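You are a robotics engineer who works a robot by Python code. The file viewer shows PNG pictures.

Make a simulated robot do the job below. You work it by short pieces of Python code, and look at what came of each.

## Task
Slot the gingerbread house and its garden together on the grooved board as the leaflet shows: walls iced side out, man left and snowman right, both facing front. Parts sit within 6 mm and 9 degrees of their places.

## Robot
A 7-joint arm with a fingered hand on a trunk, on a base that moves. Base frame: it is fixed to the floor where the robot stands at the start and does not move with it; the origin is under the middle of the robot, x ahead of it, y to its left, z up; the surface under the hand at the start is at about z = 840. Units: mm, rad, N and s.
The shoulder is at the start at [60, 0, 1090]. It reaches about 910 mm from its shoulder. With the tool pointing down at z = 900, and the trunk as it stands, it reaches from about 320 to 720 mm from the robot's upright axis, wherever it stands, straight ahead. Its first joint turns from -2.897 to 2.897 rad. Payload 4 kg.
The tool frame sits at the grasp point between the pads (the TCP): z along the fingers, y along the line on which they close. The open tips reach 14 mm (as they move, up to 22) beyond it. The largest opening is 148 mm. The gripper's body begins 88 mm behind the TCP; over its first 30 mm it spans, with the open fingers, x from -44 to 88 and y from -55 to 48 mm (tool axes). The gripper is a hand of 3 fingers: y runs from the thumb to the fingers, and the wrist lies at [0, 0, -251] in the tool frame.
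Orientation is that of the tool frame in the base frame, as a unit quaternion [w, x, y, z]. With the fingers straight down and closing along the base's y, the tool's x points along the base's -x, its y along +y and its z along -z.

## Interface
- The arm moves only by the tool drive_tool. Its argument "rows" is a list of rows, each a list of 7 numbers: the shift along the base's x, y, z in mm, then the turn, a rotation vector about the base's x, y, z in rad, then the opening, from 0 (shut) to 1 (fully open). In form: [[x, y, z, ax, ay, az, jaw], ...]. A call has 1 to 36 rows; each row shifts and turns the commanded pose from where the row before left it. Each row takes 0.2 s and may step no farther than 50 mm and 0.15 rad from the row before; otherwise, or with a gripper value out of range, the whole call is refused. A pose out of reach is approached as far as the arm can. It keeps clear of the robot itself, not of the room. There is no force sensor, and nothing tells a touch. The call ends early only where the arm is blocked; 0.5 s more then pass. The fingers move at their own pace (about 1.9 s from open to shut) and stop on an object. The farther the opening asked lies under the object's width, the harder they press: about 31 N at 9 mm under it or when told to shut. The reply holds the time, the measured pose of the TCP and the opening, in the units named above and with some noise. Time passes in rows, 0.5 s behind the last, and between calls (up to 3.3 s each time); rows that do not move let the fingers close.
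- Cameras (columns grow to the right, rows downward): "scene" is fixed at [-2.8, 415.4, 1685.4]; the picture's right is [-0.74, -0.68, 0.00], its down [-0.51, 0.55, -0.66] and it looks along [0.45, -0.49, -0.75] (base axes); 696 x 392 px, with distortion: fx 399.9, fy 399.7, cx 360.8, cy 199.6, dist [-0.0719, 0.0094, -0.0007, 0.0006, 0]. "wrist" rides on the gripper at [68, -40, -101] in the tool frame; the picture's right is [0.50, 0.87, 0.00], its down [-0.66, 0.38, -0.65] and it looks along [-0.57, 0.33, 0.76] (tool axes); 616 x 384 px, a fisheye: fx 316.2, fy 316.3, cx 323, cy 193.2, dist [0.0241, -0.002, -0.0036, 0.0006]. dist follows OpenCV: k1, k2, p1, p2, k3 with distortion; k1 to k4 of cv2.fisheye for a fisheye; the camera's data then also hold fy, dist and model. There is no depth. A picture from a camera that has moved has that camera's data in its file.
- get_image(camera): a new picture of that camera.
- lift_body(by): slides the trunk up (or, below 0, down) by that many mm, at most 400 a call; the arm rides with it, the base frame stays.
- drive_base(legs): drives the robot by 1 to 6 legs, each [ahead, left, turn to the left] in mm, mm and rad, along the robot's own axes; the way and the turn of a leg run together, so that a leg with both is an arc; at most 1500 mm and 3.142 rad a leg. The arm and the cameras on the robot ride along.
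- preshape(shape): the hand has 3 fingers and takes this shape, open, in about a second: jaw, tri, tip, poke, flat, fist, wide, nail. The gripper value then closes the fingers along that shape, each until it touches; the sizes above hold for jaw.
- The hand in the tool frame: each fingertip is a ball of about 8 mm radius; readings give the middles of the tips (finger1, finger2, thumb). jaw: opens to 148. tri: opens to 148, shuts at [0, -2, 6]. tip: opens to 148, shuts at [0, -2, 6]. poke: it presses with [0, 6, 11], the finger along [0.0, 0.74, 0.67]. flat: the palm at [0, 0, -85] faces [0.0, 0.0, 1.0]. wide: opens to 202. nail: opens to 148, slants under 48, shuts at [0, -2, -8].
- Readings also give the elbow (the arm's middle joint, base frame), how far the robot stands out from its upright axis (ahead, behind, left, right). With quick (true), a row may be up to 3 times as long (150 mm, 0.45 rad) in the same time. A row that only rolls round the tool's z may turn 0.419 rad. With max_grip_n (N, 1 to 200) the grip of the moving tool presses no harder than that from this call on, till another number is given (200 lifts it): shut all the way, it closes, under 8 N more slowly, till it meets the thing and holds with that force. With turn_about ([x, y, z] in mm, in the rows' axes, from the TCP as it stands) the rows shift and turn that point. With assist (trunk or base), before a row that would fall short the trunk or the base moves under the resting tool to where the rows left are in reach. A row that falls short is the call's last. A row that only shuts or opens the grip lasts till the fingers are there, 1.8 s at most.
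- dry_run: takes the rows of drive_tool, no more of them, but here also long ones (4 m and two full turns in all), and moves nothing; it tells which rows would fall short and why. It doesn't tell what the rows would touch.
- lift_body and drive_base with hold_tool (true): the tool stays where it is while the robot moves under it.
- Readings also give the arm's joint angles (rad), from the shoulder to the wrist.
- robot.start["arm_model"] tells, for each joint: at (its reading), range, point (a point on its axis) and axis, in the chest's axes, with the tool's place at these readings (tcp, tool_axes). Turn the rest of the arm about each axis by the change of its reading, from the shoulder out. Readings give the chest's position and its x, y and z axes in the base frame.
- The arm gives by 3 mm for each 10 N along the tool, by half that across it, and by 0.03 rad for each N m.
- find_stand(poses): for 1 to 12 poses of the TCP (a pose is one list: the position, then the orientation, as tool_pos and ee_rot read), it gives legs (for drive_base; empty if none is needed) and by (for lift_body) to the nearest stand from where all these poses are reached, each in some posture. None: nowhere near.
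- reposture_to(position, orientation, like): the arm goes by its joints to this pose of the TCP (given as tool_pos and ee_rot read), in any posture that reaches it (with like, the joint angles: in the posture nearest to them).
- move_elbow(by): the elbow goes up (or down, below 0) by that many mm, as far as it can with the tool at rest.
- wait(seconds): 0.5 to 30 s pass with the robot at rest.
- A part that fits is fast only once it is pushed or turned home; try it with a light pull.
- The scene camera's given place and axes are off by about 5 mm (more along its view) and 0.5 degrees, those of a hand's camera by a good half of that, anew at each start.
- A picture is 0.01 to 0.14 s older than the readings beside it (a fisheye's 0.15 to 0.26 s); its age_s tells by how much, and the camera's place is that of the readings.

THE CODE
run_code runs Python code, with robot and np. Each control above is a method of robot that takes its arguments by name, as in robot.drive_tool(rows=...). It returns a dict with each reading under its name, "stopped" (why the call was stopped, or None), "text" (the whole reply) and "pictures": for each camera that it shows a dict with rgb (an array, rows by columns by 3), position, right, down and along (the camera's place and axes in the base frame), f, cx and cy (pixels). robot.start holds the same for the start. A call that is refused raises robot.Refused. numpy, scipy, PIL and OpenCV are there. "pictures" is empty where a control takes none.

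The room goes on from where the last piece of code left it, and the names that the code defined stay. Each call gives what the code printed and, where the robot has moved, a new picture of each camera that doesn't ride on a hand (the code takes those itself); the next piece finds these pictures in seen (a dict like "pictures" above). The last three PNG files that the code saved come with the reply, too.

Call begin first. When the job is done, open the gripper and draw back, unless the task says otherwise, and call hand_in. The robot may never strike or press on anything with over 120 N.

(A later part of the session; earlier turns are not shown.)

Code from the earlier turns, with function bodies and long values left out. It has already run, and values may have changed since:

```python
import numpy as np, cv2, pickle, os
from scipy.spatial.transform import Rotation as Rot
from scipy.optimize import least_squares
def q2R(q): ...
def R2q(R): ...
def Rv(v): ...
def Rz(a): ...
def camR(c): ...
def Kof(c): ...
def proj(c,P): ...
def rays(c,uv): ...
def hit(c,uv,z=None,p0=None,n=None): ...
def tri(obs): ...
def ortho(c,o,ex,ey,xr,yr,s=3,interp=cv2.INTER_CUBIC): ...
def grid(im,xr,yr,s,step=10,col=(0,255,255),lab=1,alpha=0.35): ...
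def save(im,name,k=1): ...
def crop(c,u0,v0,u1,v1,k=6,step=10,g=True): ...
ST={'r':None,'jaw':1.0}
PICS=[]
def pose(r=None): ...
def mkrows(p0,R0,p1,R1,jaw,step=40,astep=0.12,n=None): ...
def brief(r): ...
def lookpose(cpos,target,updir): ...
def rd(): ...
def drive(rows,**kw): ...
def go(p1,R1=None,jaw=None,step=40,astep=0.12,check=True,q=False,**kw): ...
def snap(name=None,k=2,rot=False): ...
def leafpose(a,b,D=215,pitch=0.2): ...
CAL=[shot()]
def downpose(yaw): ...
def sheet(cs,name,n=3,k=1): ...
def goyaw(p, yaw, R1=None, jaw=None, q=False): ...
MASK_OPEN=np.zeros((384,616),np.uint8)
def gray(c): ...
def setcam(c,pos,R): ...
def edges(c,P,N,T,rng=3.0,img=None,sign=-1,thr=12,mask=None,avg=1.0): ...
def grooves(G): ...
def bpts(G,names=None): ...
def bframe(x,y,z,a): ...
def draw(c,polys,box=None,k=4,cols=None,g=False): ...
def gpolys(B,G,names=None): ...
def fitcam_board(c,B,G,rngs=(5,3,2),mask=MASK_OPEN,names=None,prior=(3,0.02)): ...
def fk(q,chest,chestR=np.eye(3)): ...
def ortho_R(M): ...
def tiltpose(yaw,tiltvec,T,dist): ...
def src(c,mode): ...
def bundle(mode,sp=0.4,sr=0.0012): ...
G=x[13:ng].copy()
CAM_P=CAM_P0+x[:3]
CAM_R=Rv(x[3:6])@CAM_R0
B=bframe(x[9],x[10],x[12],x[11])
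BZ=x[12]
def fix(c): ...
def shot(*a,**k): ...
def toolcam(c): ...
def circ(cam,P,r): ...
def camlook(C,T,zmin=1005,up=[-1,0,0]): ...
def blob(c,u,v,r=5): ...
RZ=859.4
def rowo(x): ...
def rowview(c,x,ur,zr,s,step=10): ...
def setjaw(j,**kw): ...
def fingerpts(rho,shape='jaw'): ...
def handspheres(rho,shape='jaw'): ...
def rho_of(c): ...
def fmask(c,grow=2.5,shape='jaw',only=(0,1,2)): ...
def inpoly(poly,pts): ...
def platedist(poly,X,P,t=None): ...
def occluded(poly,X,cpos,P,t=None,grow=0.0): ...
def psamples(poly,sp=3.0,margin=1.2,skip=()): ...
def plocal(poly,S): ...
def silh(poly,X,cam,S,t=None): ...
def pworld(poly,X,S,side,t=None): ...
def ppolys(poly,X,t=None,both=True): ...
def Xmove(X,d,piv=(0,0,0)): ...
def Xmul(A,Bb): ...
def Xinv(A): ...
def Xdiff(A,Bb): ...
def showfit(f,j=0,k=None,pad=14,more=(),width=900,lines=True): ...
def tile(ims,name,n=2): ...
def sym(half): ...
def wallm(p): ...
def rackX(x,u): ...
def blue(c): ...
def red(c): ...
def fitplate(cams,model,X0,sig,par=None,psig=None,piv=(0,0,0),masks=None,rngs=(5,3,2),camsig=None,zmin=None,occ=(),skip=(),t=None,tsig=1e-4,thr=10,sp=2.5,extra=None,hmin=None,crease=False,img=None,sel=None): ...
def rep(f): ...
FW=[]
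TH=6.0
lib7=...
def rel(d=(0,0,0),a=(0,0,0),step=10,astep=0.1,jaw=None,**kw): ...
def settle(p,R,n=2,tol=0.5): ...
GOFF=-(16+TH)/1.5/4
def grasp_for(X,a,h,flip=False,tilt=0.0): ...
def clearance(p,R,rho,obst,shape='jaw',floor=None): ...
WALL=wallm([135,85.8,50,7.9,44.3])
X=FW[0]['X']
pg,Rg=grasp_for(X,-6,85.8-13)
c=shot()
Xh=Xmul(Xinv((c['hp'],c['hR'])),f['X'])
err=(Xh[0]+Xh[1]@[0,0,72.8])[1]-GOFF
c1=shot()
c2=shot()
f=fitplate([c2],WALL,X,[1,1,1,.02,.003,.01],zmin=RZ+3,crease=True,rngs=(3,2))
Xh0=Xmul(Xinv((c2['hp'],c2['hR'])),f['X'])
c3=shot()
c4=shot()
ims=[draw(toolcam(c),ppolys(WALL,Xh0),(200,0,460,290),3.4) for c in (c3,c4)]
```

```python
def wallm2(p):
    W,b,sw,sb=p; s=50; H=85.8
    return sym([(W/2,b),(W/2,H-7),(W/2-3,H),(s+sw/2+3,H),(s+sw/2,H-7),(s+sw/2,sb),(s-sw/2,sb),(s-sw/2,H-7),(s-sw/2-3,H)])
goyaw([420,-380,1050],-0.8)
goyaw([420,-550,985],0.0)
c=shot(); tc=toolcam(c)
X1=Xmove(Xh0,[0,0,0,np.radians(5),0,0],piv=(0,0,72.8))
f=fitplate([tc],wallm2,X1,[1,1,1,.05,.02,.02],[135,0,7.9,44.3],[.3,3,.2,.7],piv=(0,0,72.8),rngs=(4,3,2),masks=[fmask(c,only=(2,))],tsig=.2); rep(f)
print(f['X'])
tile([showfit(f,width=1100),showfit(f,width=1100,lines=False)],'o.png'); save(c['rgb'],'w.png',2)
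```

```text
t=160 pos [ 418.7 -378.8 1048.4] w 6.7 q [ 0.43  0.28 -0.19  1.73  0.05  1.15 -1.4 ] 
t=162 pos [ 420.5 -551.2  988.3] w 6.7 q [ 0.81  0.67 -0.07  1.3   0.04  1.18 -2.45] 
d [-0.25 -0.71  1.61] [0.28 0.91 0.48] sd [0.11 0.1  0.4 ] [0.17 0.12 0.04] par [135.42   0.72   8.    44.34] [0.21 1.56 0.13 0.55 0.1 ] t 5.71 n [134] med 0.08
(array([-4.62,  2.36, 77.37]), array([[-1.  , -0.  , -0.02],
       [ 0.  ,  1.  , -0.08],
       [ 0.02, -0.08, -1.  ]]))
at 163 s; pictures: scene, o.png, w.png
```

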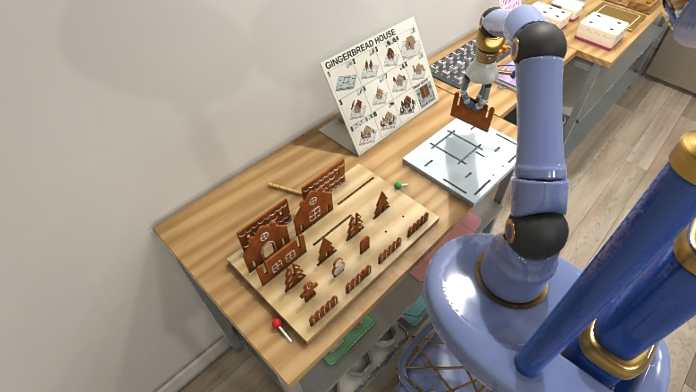

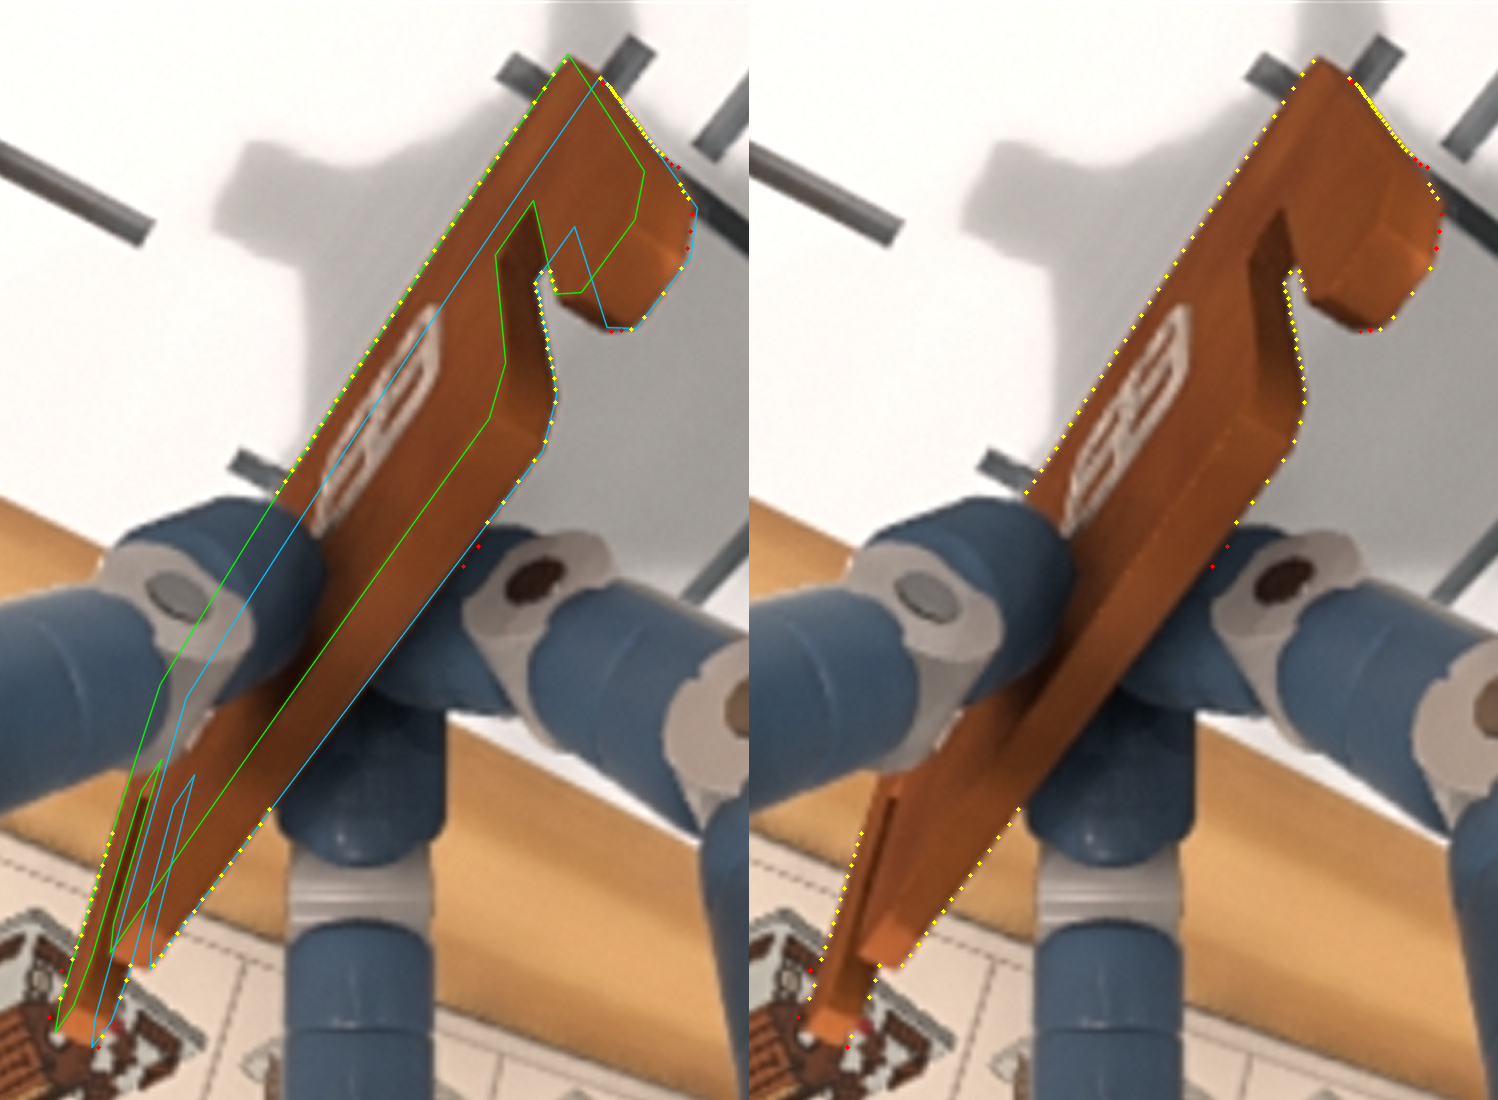

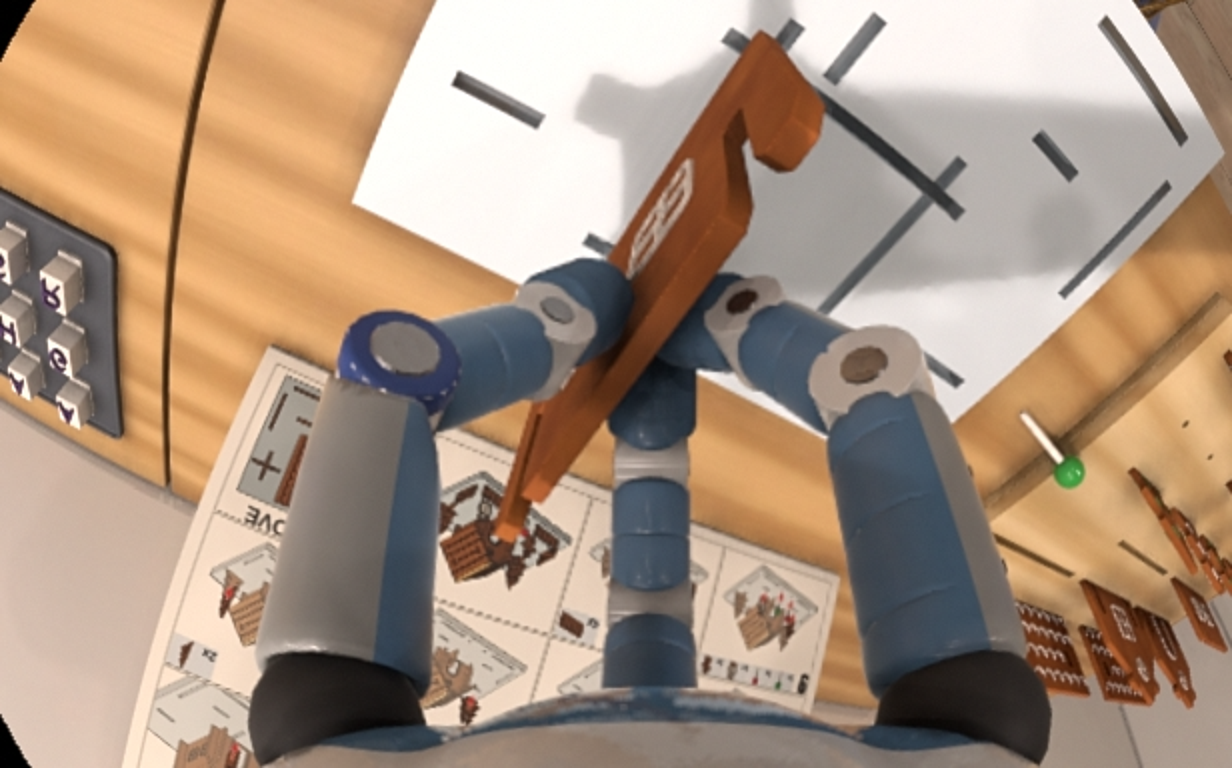

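```python
lib8 = r'''
PLACED={}
USED=set()
def platemask(c,poly,X,m=None,grow=3,t=None):
    m=np.zeros(c['rgb'].shape[:2],np.uint8) if m is None else m
    a,b=ppolys(poly,X,t); mm=np.zeros_like(m)
    def dens(Q): return np.vstack([np.linspace(Q[j],Q[j+1],6,endpoint=False) for j in range(len(Q)-1)])
    A=dens(a); Bq=dens(b); ua=np.round(proj(c,A)).astype(np.int32); ub=np.round(proj(c,Bq)).astype(np.int32)
    cv2.fillPoly(mm,[ua],1); cv2.fillPoly(mm,[ub],1)
    for j in range(len(ua)): cv2.fillConvexPoly(mm,np.array([ua[j],ua[j-1],ub[j-1],ub[j]]),1)
    if grow: mm=cv2.dilate(mm,cv2.getStructuringElement(cv2.MORPH_ELLIPSE,(2*grow+1,2*grow+1)))
    return m|mm
def brownmask(c,grow=2):
    r=c['rgb'].astype(float); m=((r[...,0]>1.9*r[...,2]+12)&(r[...,0]>1.45*r[...,1])).astype(np.uint8)
    return cv2.dilate(m,np.ones((2*grow+1,2*grow+1),np.uint8))
BOUT=[-160.,160.,-130.,130.]
def boardedge():
    P=[];N=[];T=[]
    for u in np.linspace(BOUT[0]+6,BOUT[1]-6,26): P+=[[u,BOUT[2],0],[u,BOUT[3],0]]; N+=[[0,-1,0],[0,1,0]]; T+=[[1,0,0]]*2
    for v in np.linspace(BOUT[2]+6,BOUT[3]-6,22): P+=[[BOUT[0],v,0],[BOUT[1],v,0]]; N+=[[-1,0,0],[1,0,0]]; T+=[[0,1,0]]*2
    return np.array(P,float),np.array(N,float),np.array(T,float)
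def locate(c,held=None,shape='jaw',rngs=(4,2.5,2),sp=2.0,outline=True,q=True,mask=None):
    """camera pose relative to the board (as placed by B)"""
    m=(fmask(c,shape=shape) if mask is None else mask)|brownmask(c)
    if held is not None: m=platemask(toolcam(c),held[0],held[1],m,3)
    for k,(poly,X) in PLACED.items(): m=platemask(c,poly,Xmul(B,X),m,2)
    names=[k for k in grooves(G) if k not in USED]
    P,N,T=bpts(G,names) if names else (np.zeros((0,3)),)*3; ng=len(P)
    if outline:
        P2,N2,T2=boardedge(); C=(np.array(c['position'])-B[0])@B[1]; k=((C-P2)*N2).sum(1)<-3
        P=np.vstack([P,P2[k]]); N=np.vstack([N,N2[k]]); T=np.vstack([T,T2[k]])
    P=B[0]+P@B[1].T; N=N@B[1].T; T=T@B[1].T
    p0=np.array(c['position'],float); R0=camR(c); x=np.zeros(6); gray(c); bl=c['rgb'][...,2].astype(float)*.5+c['rgb'][...,1]*.5
    f=lambda x:setcam(c,p0+x[:3],Rv(x[3:])@R0); sg=np.array([sp,sp,.7,.001,.001,.0015+sp*.002])
    for rg in rngs:
        i,uv,n,b=edges(f(x),P,N,T,rg,mask=m,img=bl); w=np.where(i<ng,1,.6)
        def res(y):
            r=((proj(f(y*sg),P[i])-uv)*n).sum(1)*w/0.3; return np.r_[np.sign(r)*np.sqrt(np.log1p(r*r)),y]
        s=least_squares(res,x/sg,max_nfev=40); x=s.x*sg
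    cc=f(x); r=((proj(cc,P[i])-uv)*n).sum(1); sd=np.sqrt(np.diag(np.linalg.inv(s.jac.T@s.jac)))*sg
    cc['loc']=dict(x=x,n=len(i),med=float(np.median(np.abs(r))) if len(i) else 9,uv=uv,r=r,sd=sd)
    cc['hR']=camR(cc)@CAM_R.T; cc['hp']=cc['position']-cc['hR']@CAM_P; cc['hp0']=c['hp']; cc['hR0']=c['hR']
    if not q: print('loc',x[:3],np.degrees(x[3:]),'n',len(i),'med %.2f'%cc['loc']['med'],'sd',sd[:3])
    return cc
def seat(name,ang,dep=12.0):
    u,v,l,d=grooves(G)[name]; return np.array([u,v,-dep]),Rz(ang)
class Job: pass
def measure(J,q=False,refit=True,rngs=(3,2)):
    c=shot(); tc=toolcam(c)
    if refit:
        f=fitplate([tc],J.poly,J.Xh,J.sig,piv=J.piv,rngs=rngs,masks=[fmask(c,only=J.only,shape=J.shape)],sel=J.sel,t=J.t,thr=J.thr,sp=J.sp); J.f=f; dX=Xdiff(J.Xh,f['X']); J.Xh=f['X']
    else: dX=(np.zeros(3),np.zeros(3))
    cc=locate(c,(J.poly,J.Xh),shape=J.shape); J.c=cc
    J.Xw=Xmul((cc['hp'],cc['hR']),J.Xh); J.goal=Xmul(B,J.seat); J.e=Xdiff(J.goal,J.Xw); L=cc['loc']
    if not q: print('part off seat',J.e[0],J.e[1],'| slip',dX[0],dX[1],'n',J.f['n'][0] if hasattr(J,'f') else 0,'%.2f'%(J.f['med'] if hasattr(J,'f') else 0),'| loc',L['x'][:3],L['n'],'%.2f'%L['med'])
    return J.e
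def moveto(J,off,rot=(0,0,0),step=8,gain=1.0,astep=0.05):
    """move the hand so that the part gets to its seat shifted by off (seat axes)"""
    T=Xmul(J.goal,(np.array(off,float),Rv(rot))); Hn=Xmul(T,Xinv(J.Xh)); cc=J.c
    d=(Hn[0]-cc['hp'])*gain; a=Rot.from_matrix(Hn[1]@cc['hR'].T).as_rotvec()*gain
    return rel(d,a,step=step,astep=astep)
def newjob(poly,Xh,seat_,piv,sig=(1,1,1,.03,.015,.015),only=(2,),shape='jaw',t=5.8,sel=None,thr=10,sp=2.5):
    J=Job(); J.poly=poly; J.Xh=Xh; J.seat=seat_; J.piv=piv; J.sig=list(sig); J.only=only; J.shape=shape; J.t=t; J.sel=sel; J.thr=thr; J.sp=sp; return J
def view(J,name='o.png',box=None,k=None,extra=()):
    cc=J.c; pl=ppolys(J.poly,J.Xw,J.t); uv=proj(cc,np.vstack(pl+ppolys(J.poly,J.goal)))
    box=box or (int(max(0,uv[:,0].min()-25)),int(max(0,uv[:,1].min()-25)),int(min(616,uv[:,0].max()+25)),int(min(384,uv[:,1].max()+25)))
    k=k or min(900/(box[2]-box[0]),1000/(box[3]-box[1]))
    gp=gpolys(B,G,[n for n in grooves(G) if n not in USED])+list(extra)
    a=draw(cc,pl+gp,box,k,cols=[(0,255,0),(0,200,255)]+[(255,0,255)]*len(gp)); b=crop(cc,*box,k=k,g=False)
    tile([a,b],name)
'''
open('lib8.py','w').write(lib8); exec(lib8)
# board outline from the calibration pictures
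acc={0:[],1:[],2:[],3:[]}
for c0 in CAL[6:]:
    cc=locate(fix(dict(c0)),outline=False,mask=MASK_OPEN); P2,N2,T2=boardedge(); C=(np.array(cc['position'])-B[0])@B[1]; k=np.where(((C-P2)*N2).sum(1)<-3)[0]
    i,uv,n,b=edges(cc,B[0]+P2[k]@B[1].T,N2[k]@B[1].T,T2[k]@B[1].T,4,mask=MASK_OPEN,img=cc['rgb'][...,2]*.5+cc['rgb'][...,1]*.5)
    L=(hit(cc,uv,z=BZ)-B[0])@B[1]
    for l,nn in zip(L,N2[k][i]):
        j=(0 if nn[0]<0 else 1) if nn[0] else (2 if nn[1]<0 else 3); acc[j].append(l[j//2])
BOUT=[float(np.median(acc[j])) for j in range(4)]; print(BOUT,[np.percentile(acc[j],[25,75]) for j in range(4)])
def wallm3(p):
    W,sw,sb,co,ho,ci,hi=p; s=50; H=85.8
    return sym([(W/2,0),(W/2,H-ho),(W/2-co,H),(s+sw/2+ci,H),(s+sw/2,H-hi),(s+sw/2,sb),(s-sw/2,sb),(s-sw/2,H-hi),(s-sw/2-ci,H)])
f=fitplate([tc],wallm3,f['X'],[1,1,1,.05,.02,.02],[135,7.9,44.3,3,7,3,7],[.2,.2,.7,1,2,1,2],piv=(0,0,72.8),rngs=(3,2),masks=[fmask(c,only=(2,))],tsig=.2,sp=1.5); rep(f)
WALL=f['poly']
J=newjob(WALL,f['X'],seat('wallR',np.pi/2),(0,0,72.8),t=f['t'])
measure(J); moveto(J,[0,0,12+25]); measure(J); view(J)
save(crop(seen['scene'],440,70,520,150,10,g=False),'s.png')
```

```text
[-159.73360557067898, 159.93364109695466, -129.37221442732329, 130.3547520404125] [array([-159.82, -159.64]), array([159.76, 160.1 ]), array([-129.62, -129.17]), array([130.26, 130.52])]
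d [-0.14 -0.1   0.42] [ 0.1  -0.04  0.02] sd [0.09 0.08 0.33] [0.05 0.07 0.03] par [135.25   8.09  44.3    3.74   8.09   2.81   5.66] [0.15 0.11 0.48 0.23 0.66 0.19 0.37 0.09] t 5.68 n [213] med 0.06
part off seat [  7.31 -16.41  63.68] [4.37 1.14 2.19] | slip [ 0.01 -0.01  0.08] [ 0.01 -0.02 -0.01] n 128 0.07 | loc [-0.37  0.14  0.01] 130 0.07
part off seat [ 1.24  0.01 36.2 ] [0.15 0.14 0.41] | slip [-0.15  0.18  0.02] [0.15 0.12 0.01] n 128 0.06 | loc [-0.34  0.64 -0.18] 123 0.09
at 165 s; pictures: scene, o.png, s.png
```

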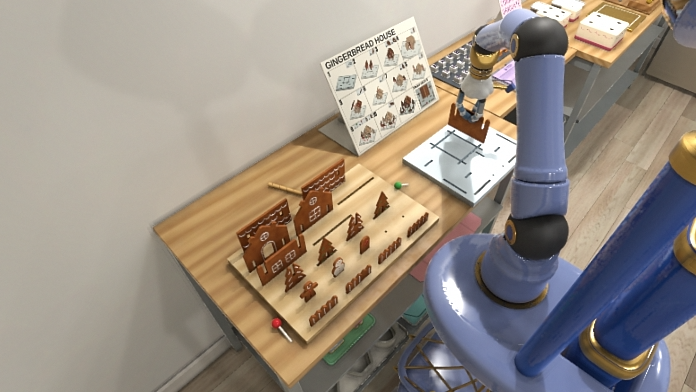

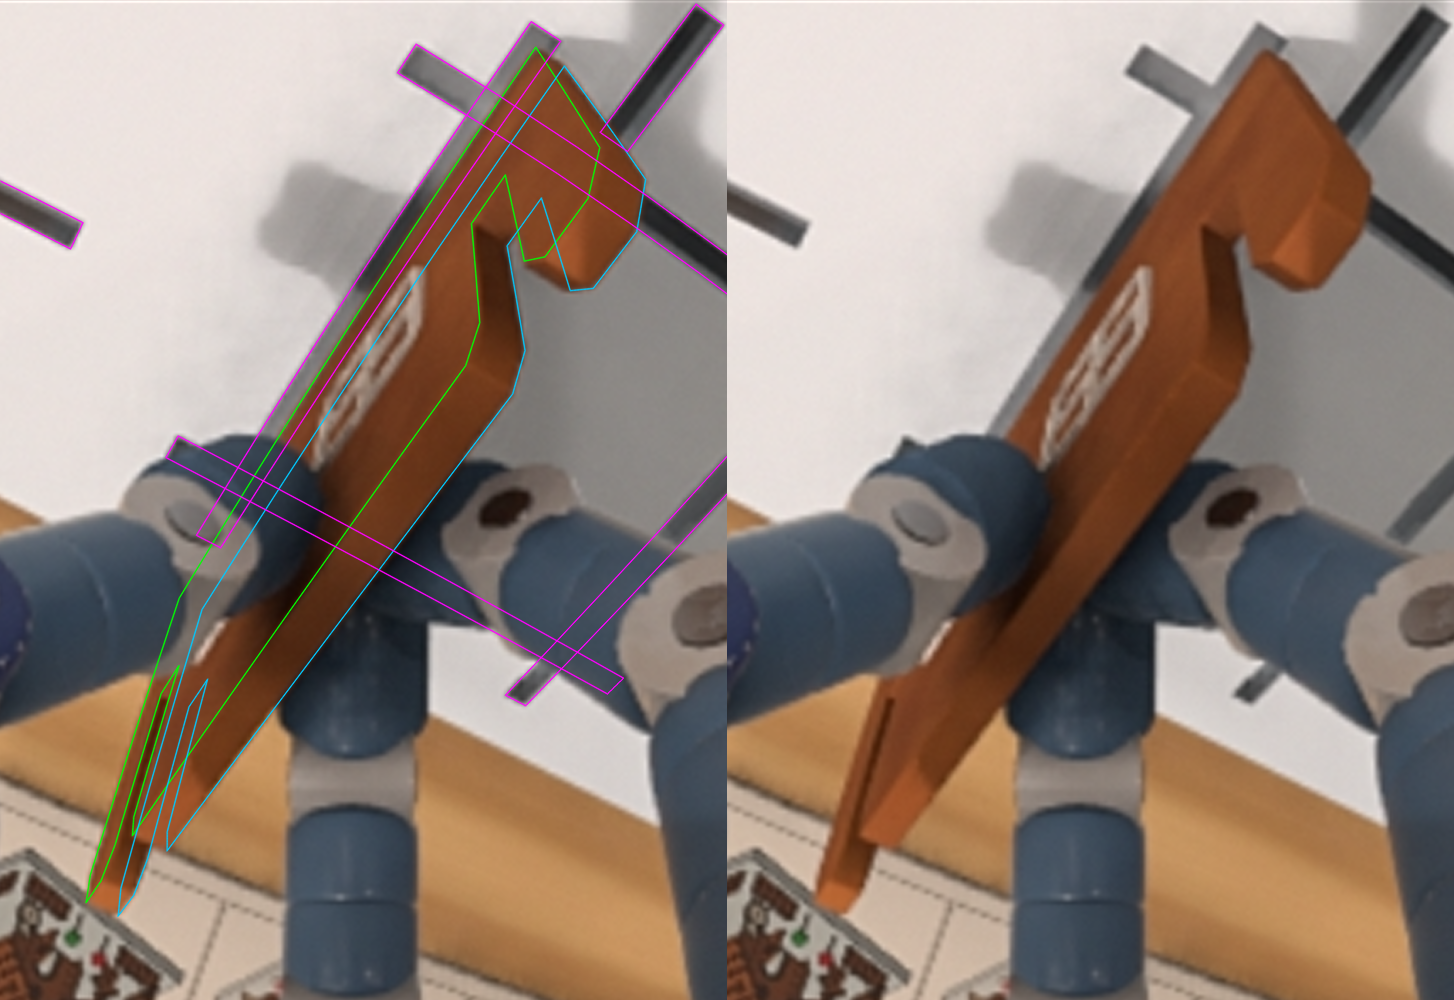

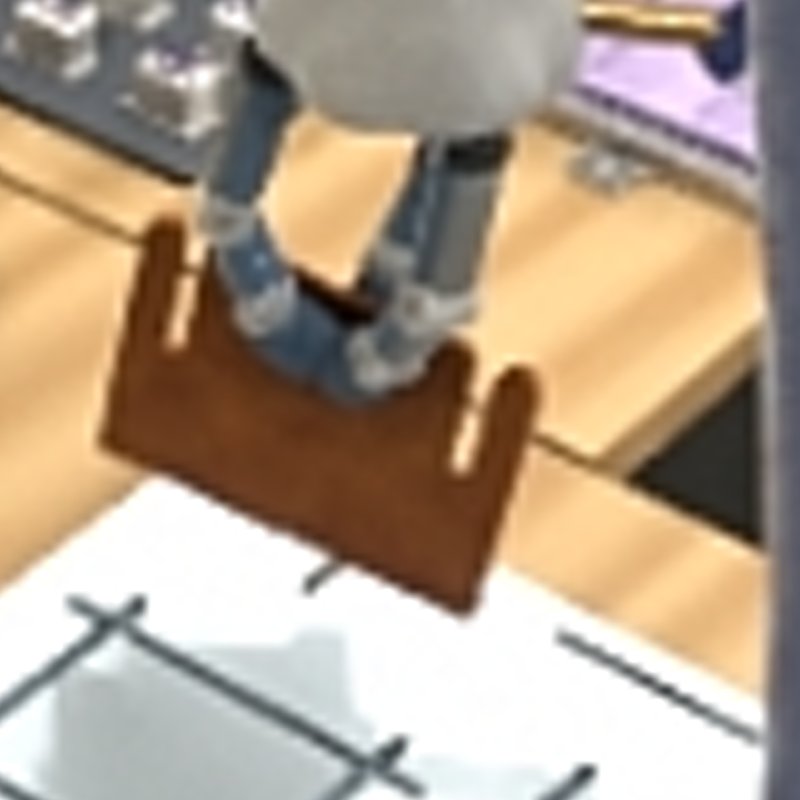

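```python
def servo(J,h,n=6,tol=(0.35,0.15,0.7),atol=(0.6,0.3,0.1),off=(0,0),step=6):
    tgt=np.array([off[0],off[1],h])
    for i in range(n):
        e=J.e
        if (np.abs(e[0]-tgt)<tol).all() and (np.abs(e[1])<atol).all(): return True
        moveto(J,tgt,step=step); measure(J)
    e=J.e; return bool((np.abs(e[0]-tgt)<tol).all() and (np.abs(e[1])<atol).all())
print(servo(J,12+8,n=2))
print(servo(J,12+3))
view(J)
```

```text
part off seat [ 0.79  0.1  19.8 ] [ 0.12  0.25 -0.14] | slip [-0.04  0.01 -0.08] [-0.01  0.05 -0.01] n 123 0.06 | loc [-0.32  0.32  0.6 ] 104 0.11
part off seat [-0.14 -0.61 20.39] [-0.31 -0.11 -0.15] | slip [-0.05 -0.12 -0.15] [-0.1   0.05 -0.01] n 133 0.10 | loc [ 0.04 -0.05  0.09] 104 0.10
False
part off seat [-0.06  0.2  14.91] [ 0.23 -0.08 -0.14] | slip [-0.01  0.06  0.12] [ 0.06 -0.01  0.01] n 131 0.08 | loc [0.04 0.06 0.17] 102 0.09
part off seat [-0.06  0.14 14.86] [ 0.21 -0.08 -0.15] | slip [-0.   -0.02 -0.02] [-0.02  0.   -0.  ] n 132 0.08 | loc [ 0.03 -0.07  0.18] 102 0.09
part off seat [-0.72  0.8  15.4 ] [-0.07  0.22  0.37] | slip [0.02 0.08 0.13] [ 0.07 -0.03  0.02] n 123 0.07 | loc [-0.96 -0.69  0.42] 103 0.09
part off seat [ 0.52 -0.47 14.92] [-0.36 -0.08  0.05] | slip [-0.17 -0.36 -0.3 ] [-0.3   0.14  0.02] n 133 0.09 | loc [-0.33  0.43  0.17] 100 0.08
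part off seat [-0.77  0.5  15.  ] [0.29 0.16 0.02] | slip [0.15 0.34 0.23] [ 0.28 -0.11 -0.03] n 123 0.07 | loc [-0.26  0.29  0.22] 104 0.08
part off seat [-0.22 -0.36 14.59] [-0.32  0.01  0.03] | slip [-0.17 -0.3  -0.2 ] [-0.24  0.13  0.02] n 133 0.08 | loc [-0.79  0.03 -0.56] 100 0.09
False
at 175 s; pictures: scene, o.png
```

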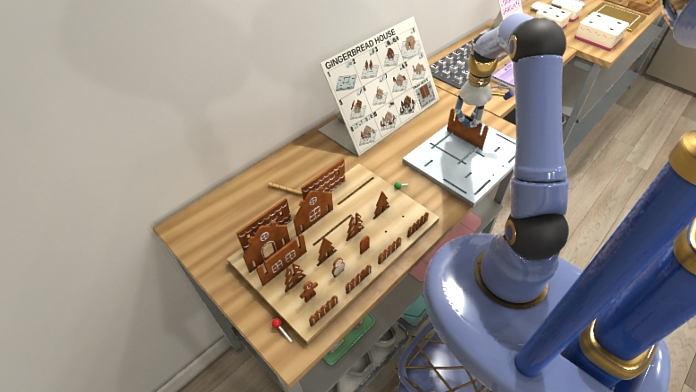

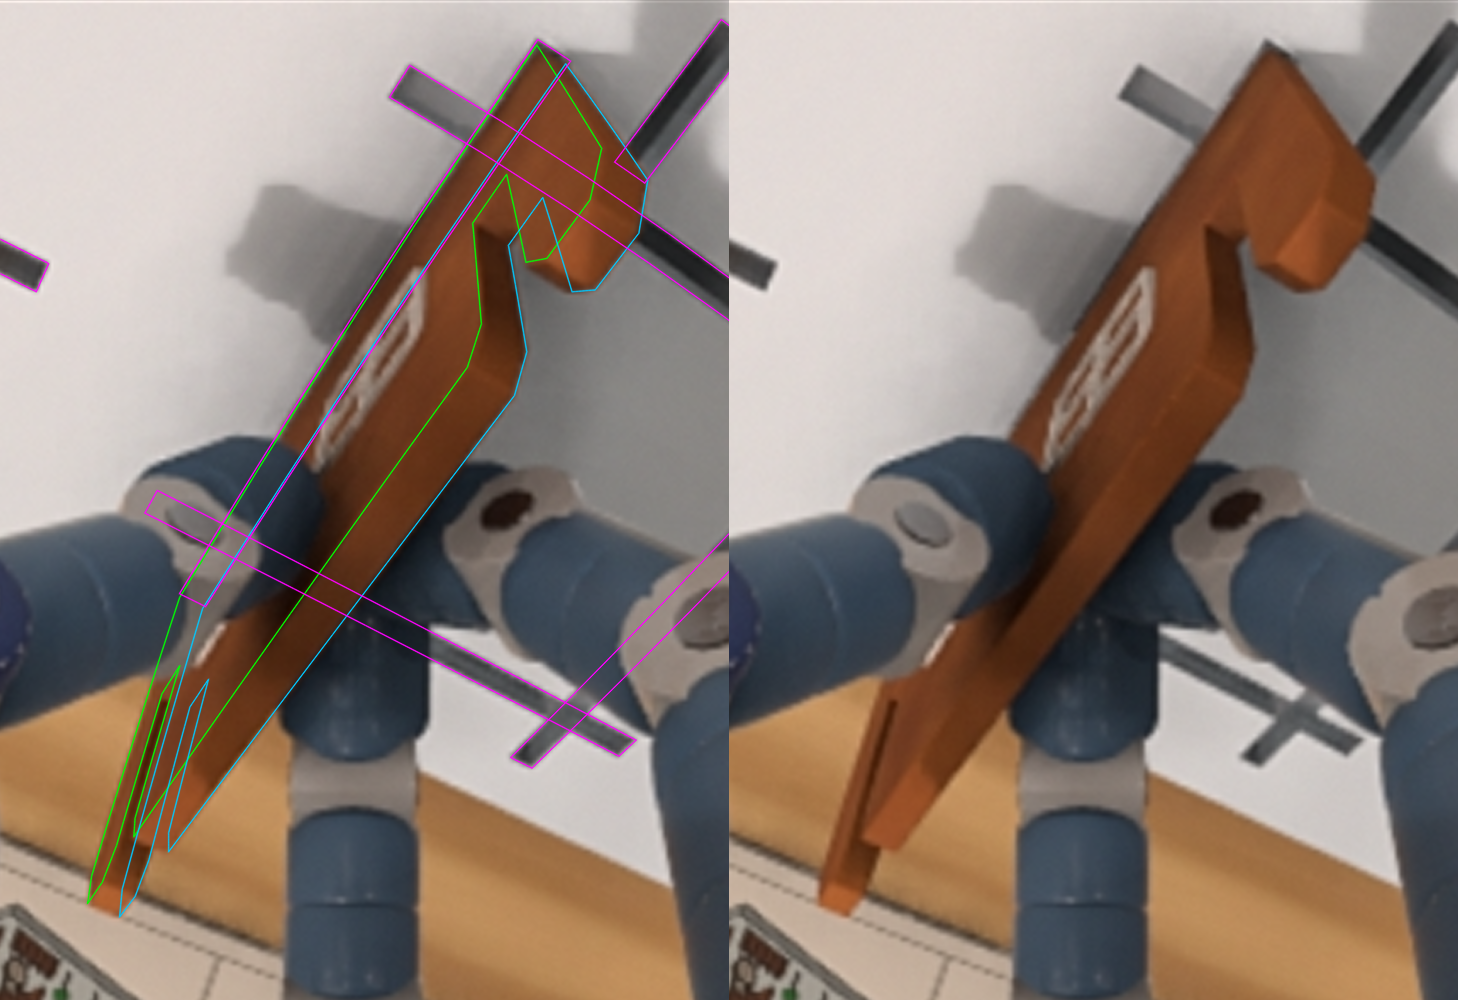

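```python
def chroma(c):
    if 'gc' not in c: c['gc']=c['rgb'].astype(float)@np.array([-1.,.3,.7])*1.5
    return c['gc']
def measure(J,q=False,refit=True,rngs=(3,2),keep=True):
    c=shot(); tc=toolcam(c); dX=(np.zeros(3),np.zeros(3)); Xh=J.Xh
    if refit:
        cc=locate(c,(J.poly,J.Xh),shape=J.shape); Xw=Xmul((cc['hp'],cc['hR']),J.Xh)
        hmin=(BZ+1.5-Xw[0][2]) if getattr(J,'cut',True) else None
        f=fitplate([tc],J.poly,J.Xh,J.sig,piv=J.piv,rngs=rngs,masks=[fmask(c,only=J.only,shape=J.shape)],sel=J.sel,t=J.t,thr=J.thr,sp=J.sp,img=getattr(J,'img',None),hmin=hmin); J.f=f; dX=Xdiff(J.Xh,f['X']); Xh=f['X']
        if keep: J.Xh=Xh
    else: cc=locate(c,(J.poly,J.Xh),shape=J.shape)
    J.c=cc; J.slip=dX
    J.Xw=Xmul((cc['hp'],cc['hR']),J.Xh); J.goal=Xmul(B,J.seat); J.e=Xdiff(J.goal,J.Xw); L=cc['loc']
    if not q: print('off',J.e[0],J.e[1],'| slip',dX[0],dX[1],'n',J.f['n'][0] if hasattr(J,'f') else 0,'%.2f'%(J.f['med'] if hasattr(J,'f') else 0),'| loc',L['x'][:3],L['n'],'%.2f'%L['med'])
    return J.e
for nm,im in [('blue',blue),('chroma',chroma)]:
    for pid in range(len(PICS)-9,len(PICS)):
        c=PICS[pid]; f=fitplate([toolcam(c)],WALL,J.Xh,J.sig,piv=J.piv,rngs=(3,2),masks=[fmask(c,only=(2,))],t=J.t,img=im)
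        print(nm,pid,f['X'][0],Xdiff(J.Xh,f['X'])[1],f['n'],round(f['med'],2))
```

```text
blue 77 [-4.4   2.53 76.85] [ 0.25 -0.22 -0.02] [128] 0.07
blue 78 [-4.36  2.54 76.93] [ 0.24 -0.17 -0.03] [123] 0.06
blue 79 [-4.31  2.44 77.08] [ 0.14 -0.12 -0.04] [133] 0.1
blue 80 [-4.3   2.49 76.94] [ 0.2  -0.13 -0.03] [131] 0.08
blue 81 [-4.3   2.47 76.97] [ 0.18 -0.13 -0.03] [132] 0.08
blue 82 [-4.32  2.54 76.83] [ 0.26 -0.16 -0.01] [123] 0.07
blue 83 [-4.15  2.2  77.16] [-0.05 -0.02  0.01] [133] 0.09
blue 84 [-4.3   2.52 76.89] [ 0.24 -0.13 -0.02] [123] 0.07
blue 85 [-4.12  2.24 77.12] [-0.  0. -0.] [133] 0.08
chroma 77 [-4.5   2.57 77.  ] [ 0.22 -0.29  0.05] [139] 0.15
chroma 78 [-4.45  2.6  76.8 ] [ 0.29 -0.26  0.07] [124] 0.12
chroma 79 [-4.45  2.65 76.91] [ 0.29 -0.25  0.08] [129] 0.12
chroma 80 [-4.41  2.64 76.82] [ 0.31 -0.24  0.08] [130] 0.13
chroma 81 [-4.41  2.63 76.85] [ 0.3  -0.24  0.06] [127] 0.13
chroma 82 [-4.41  2.63 76.86] [ 0.3  -0.23  0.07] [123] 0.15
chroma 83 [-4.41  2.64 76.8 ] [ 0.31 -0.23  0.08] [123] 0.11
chroma 84 [-4.38  2.65 76.99] [ 0.28 -0.2   0.07] [131] 0.13
chroma 85 [-4.38  2.65 76.84] [ 0.31 -0.22  0.09] [125] 0.13
at 175 s; pictures: none, as the robot has not moved
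```

```python
c=PICS[77]; J.Xh=fitplate([toolcam(c)],WALL,J.Xh,J.sig,piv=J.piv,rngs=(3,2),masks=[fmask(c,only=(2,))],t=J.t)['X']; J.img=chroma
def servo(J,h,n=6,tol=(0.5,0.2,0.8),atol=(0.8,0.4,0.2),off=(0,0),step=6,refit=False):
    tgt=np.array([off[0],off[1],h],float)
    for i in range(n+1):
        e=J.e; bad=np.abs(e[0]-tgt)>tol; abad=np.abs(e[1])>atol
        if not bad.any() and not abad.any(): return True
        if i==n: return False
        d=tgt-e[0]; big=np.abs(d)>1.5; t=e[0]+d*np.where(big,1,0.7)
        r=np.radians(e[1]*np.where(np.abs(e[1])>1,0,np.where(np.abs(e[1])>np.array(atol)*0.7,0.4,1)))
        moveto(J,t,r,step=step); measure(J,refit=refit,keep=False)
def down(J,dz,step=1.5,q=False):
    rel(-J.goal[1][:,2]*dz,step=step); measure(J,keep=False,q=q)
measure(J,keep=False)
print(servo(J,12+2.5))
for i in range(3):
    down(J,2)
    if np.linalg.norm(J.slip[0])>0.8: break
view(J)
```

```text
off [ 0.89  0.43 15.33] [-0.08 -0.21  0.02] | slip [0.01 0.08 0.1 ] [ 0.05 -0.03  0.1 ] n 125 0.14 | loc [ 0.07  0.59 -0.05] 101 0.10
off [ 0.25 -0.37 13.82] [-0.05 -0.18  0.02] | slip [0. 0. 0.] [0. 0. 0.] n 125 0.14 | loc [0.79 0.48 0.62] 101 0.09
off [ 0.3  -0.44 14.46] [-0.05 -0.21  0.03] | slip [0. 0. 0.] [0. 0. 0.] n 125 0.14 | loc [0.1  0.2  0.16] 103 0.08
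off [ 0.31 -0.43 14.46] [-0.05 -0.21  0.02] | slip [0. 0. 0.] [0. 0. 0.] n 125 0.14 | loc [0.1  0.21 0.16] 103 0.08
off [-0.28  0.08 14.63] [-0.05 -0.21  0.02] | slip [0. 0. 0.] [0. 0. 0.] n 125 0.14 | loc [0.02 0.19 0.17] 103 0.08
True
off [-0.72  0.55 12.81] [-0.07 -0.21  0.01] | slip [-0.29 -0.62 -0.13] [-0.48  0.16  0.18] n 91 0.10 | loc [-1.33  0.36  0.83] 99 0.09
off [-0.54  0.35 10.47] [-0.06 -0.21  0.02] | slip [-0.33 -0.61 -0.16] [-0.47  0.21  0.16] n 87 0.09 | loc [-0.21 -0.09  0.43] 97 0.09
off [-0.46  0.29  9.06] [-0.05 -0.21  0.02] | slip [-0.28 -0.48 -0.15] [-0.39  0.16  0.16] n 89 0.08 | loc [-0.29  0.39  0.01] 99 0.09
at 183 s; pictures: scene, o.png
```

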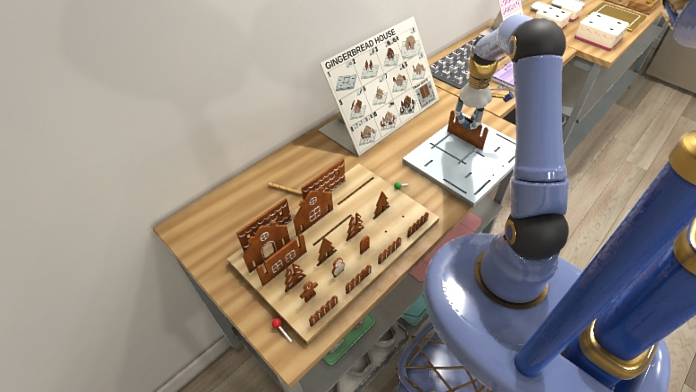

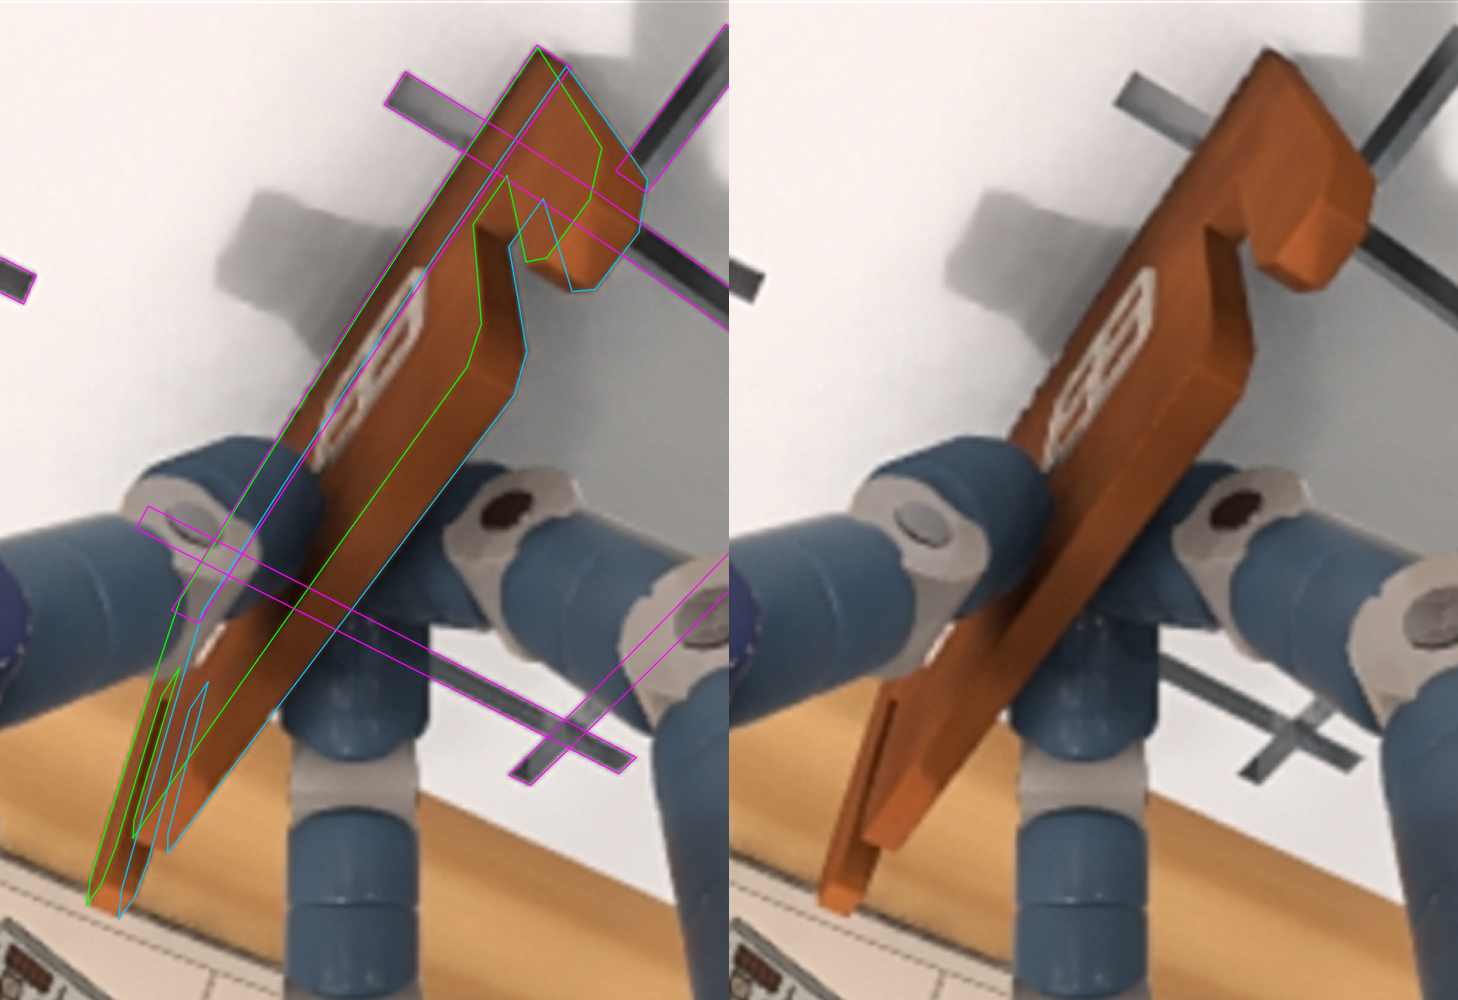

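```python
for i in range(6):
    z0=J.e[0][2]; dz=min(2.5,z0+0.6) if z0>1.5 else 1.0
    down(J,dz)
    if J.slip[0][2]>0.4 or z0-J.e[0][2]<0.3*dz or J.e[0][2]<-0.8: break
view(J)
```

```text
off [-0.4   0.15  6.35] [-0.05 -0.2   0.02] | slip [-0.28 -0.53 -0.24] [-0.43  0.18  0.15] n 86 0.08 | loc [-0.29  0.52  0.31] 97 0.10
off [-0.28  0.01  3.9 ] [-0.05 -0.18  0.02] | slip [-0.26 -0.54 -0.08] [-0.4   0.15  0.14] n 83 0.09 | loc [-0.64 -0.07  0.28] 97 0.08
off [-0.08  1.17  1.52] [-0.08 -0.18  0.03] | slip [-0.32 -1.31  0.01] [-1.03  0.19  0.06] n 90 0.09 | loc [-0.13  0.42  0.23] 99 0.08
off [-0.66  0.92 -0.63] [-0.11 -0.31  0.04] | slip [-0.18 -1.33  0.42] [-1.07  0.23  0.09] n 89 0.10 | loc [-0.9   0.13  1.17] 96 0.10
at 189 s; pictures: scene, o.png
```

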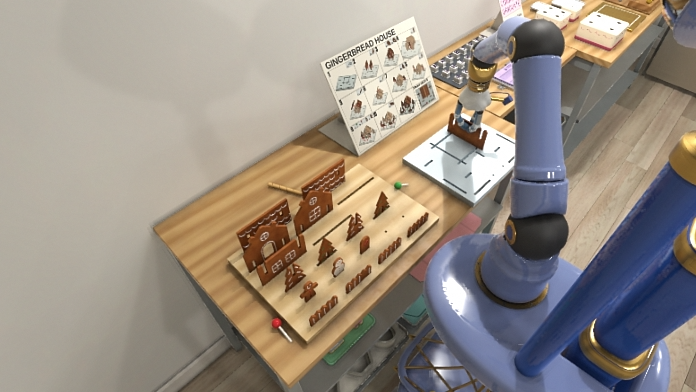

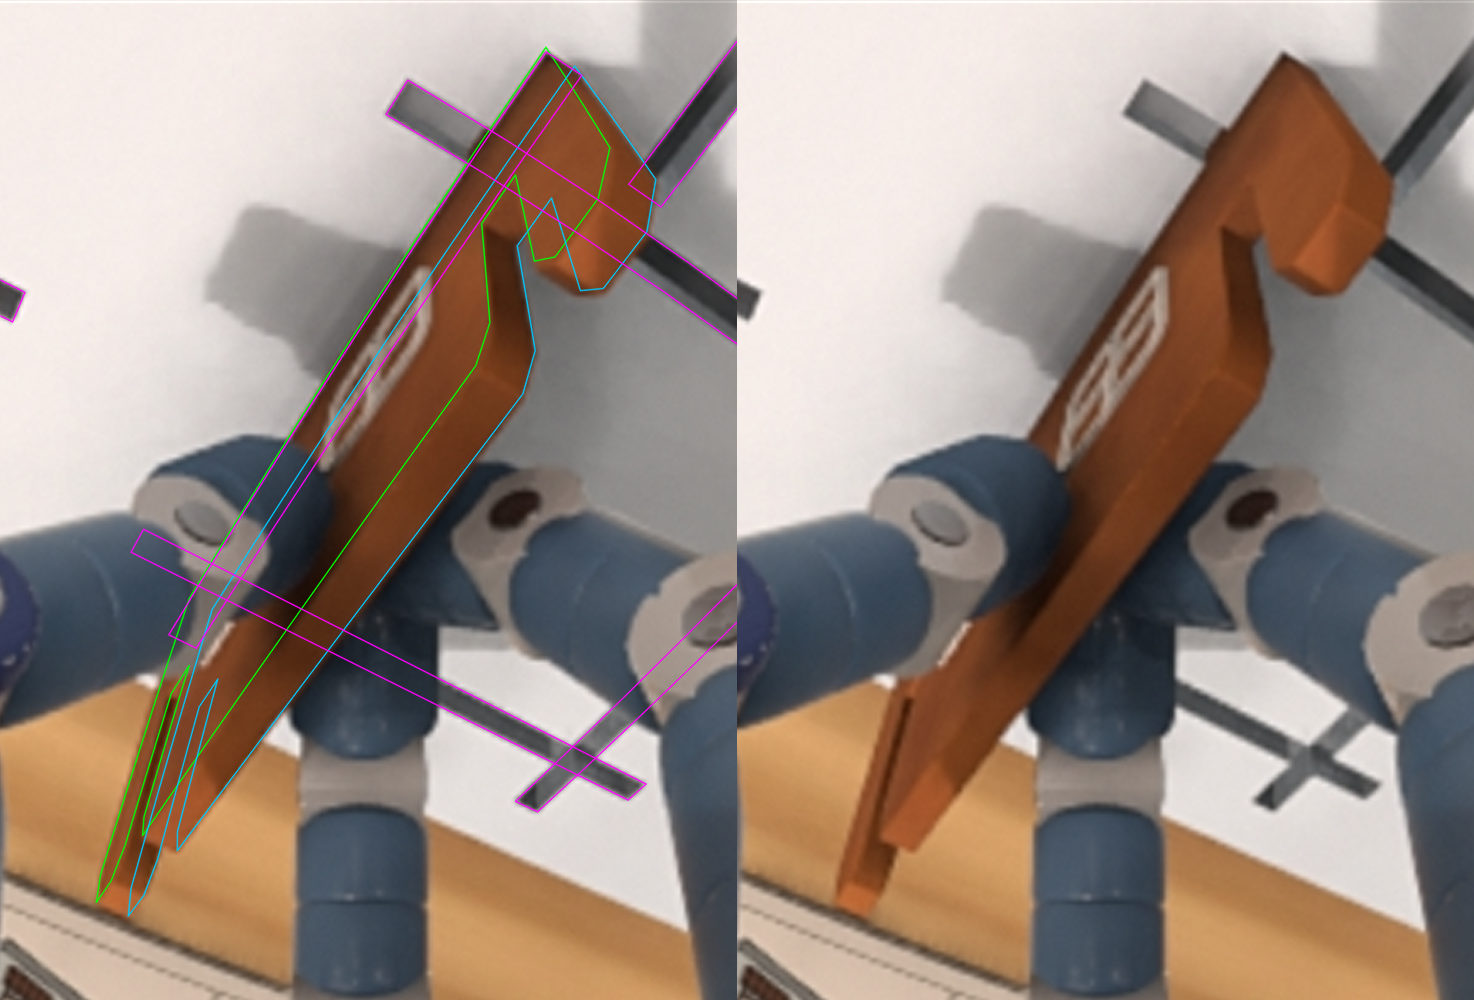

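```python
setjaw(0.2); c1=shot()
rel([0,0,30],step=6); c2=shot()
rel([-25,-25,40],step=15); c3=shot()
def checkplaced(poly,seat_,cams,sig=(1.5,1,2,.04,.01,.01),t=5.8,piv=(0,0,0),crease=False,**kw):
    cs=[locate(c,(poly,Xmul(Xinv((c['hp'],c['hR'])),Xmul(B,seat_)))) for c in cams]
    Xg=Xmul(B,seat_)
    f=fitplate(cs,poly,Xg,sig,zmin=BZ+2,rngs=(4,3,2),t=t,piv=piv,crease=crease,camsig=np.array([.15,.15,.15,.0004,.0004,.0004]),occ=[(p,Xmul(B,X)) for p,X in PLACED.values()],**kw)
    e=Xdiff(Xg,f['X']); print('stands at',e[0],e[1],'n',f['n'],'med %.2f'%f['med'],'board shift',-np.mean([c['loc']['x'][:3] for c in cs],0))
    return f
USED.add('wallR')
f=checkplaced(WALL,J.seat,[c1,c2,c3]); PLACED['wallR']=(WALL,Xmul(Xinv(B),f['X']))
tile([showfit(f,1,width=800),showfit(f,2,width=800)],'o.png')
```

```text
stands at [-0.65  0.11 -0.69] [ 0.12  0.   -0.06] n [105, 110, 90] med 0.09 board shift [ 0.07 -0.6  -0.32]
at 195 s; pictures: scene, o.png
```

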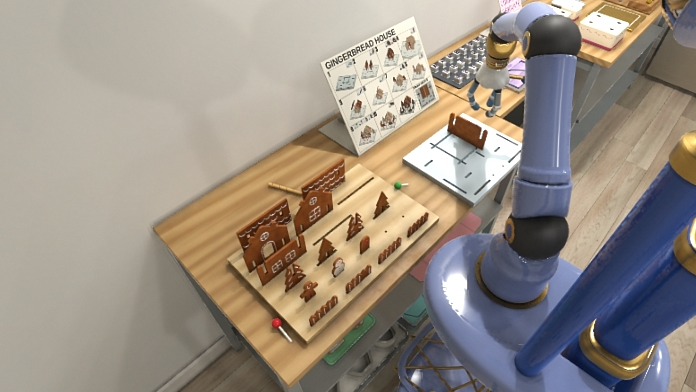

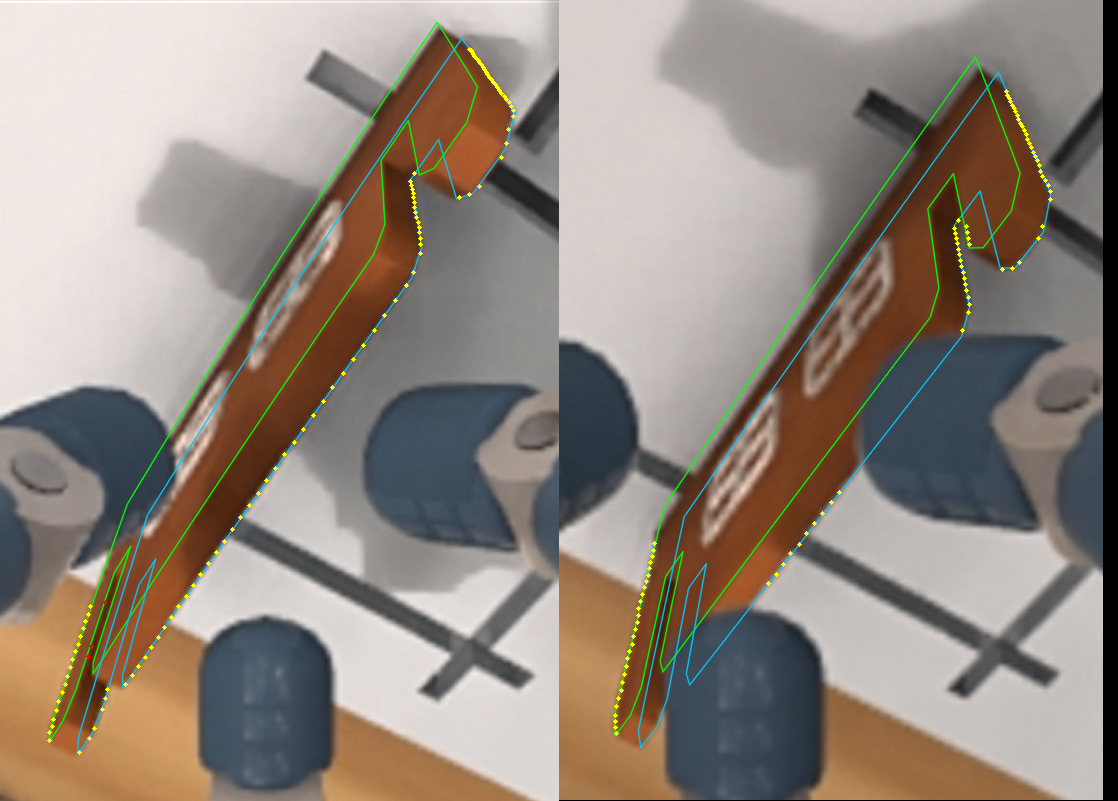

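```python
def approach(poly,X,a,h,flip=False,yaw=None,j=0.22,above=30,tilt=0.0,via=None,t=5.8,zsafe=1060,sig=(1.5,1.5,1,.015,.003,.006),occ=()):
    pg,Rg=grasp_for(X,a,h,flip,tilt); yaw=(-np.pi/2 if not flip else np.pi/2) if yaw is None else yaw
    p0,R0=pose()
    if p0[2]<zsafe-5: rel([0,0,zsafe-p0[2]],step=30)
    if abs(ST['jaw']-j)>0.01: setjaw(j)
    for v in (via or []): goyaw(v[0],v[1],q=True)
    goyaw(np.r_[pg[:2],max(zsafe-30,pg[2]+above+20)],yaw,Rg,q=True)
    go(pg+[0,0,above],Rg,step=20,q=True)
    c=shot(); f=fitplate([c],poly,X,sig,zmin=RZ+3,crease=True,rngs=(4,3,2),t=t,occ=occ); rep(f)
    return c,f
def descend_grip(poly,X,a,h,c,flip=False,tilt=0.0,force=10,t=5.8,sig=(1,1,1,.01,.003,.005),occ=(),close=True):
    pg,Rg=grasp_for(X,a,h,flip,tilt)
    d=pg-c['hp']; rel([d[0],d[1],0],Rot.from_matrix(Rg@c['hR'].T).as_rotvec()); rel([0,0,d[2]],step=6)
    for i in range(3):
        c=shot(); f=fitplate([c],poly,X,sig,zmin=RZ+3,crease=True,rngs=(3,2),t=t,occ=occ)
        Xh=Xmul(Xinv((c['hp'],c['hR'])),f['X']); g=Xh[0]+Xh[1]@[a,0,h]-[0,GOFF,6]; print('grip point off',g,'n',f['n'],'%.2f'%f['med'])
        if abs(g[1])<0.6 and abs(g[0])<1.5 and abs(g[2])<1.5: break
        rel(c['hR']@(g*0.8))
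    if close:
        setjaw(0,max_grip_n=force); rel(); c=shot(); print('grip',c['grip'],c['tips'].tolist())
    return Xh,c
X=FW[1]['X']
c,f=approach(WALL,X,-6,72,via=[([430,-300,1060],-0.8)])
save(draw(c,ppolys(WALL,f['X']),k=2),'w.png')
```

```text
d [ 0.09  0.62 -0.46] [ 0.27 -0.02 -0.05] sd [0.11 0.29 0.28] [0.21 0.1  0.06] par [] [0.] t 5.80 n [123] med 0.08
at 203 s; pictures: scene, w.png
```

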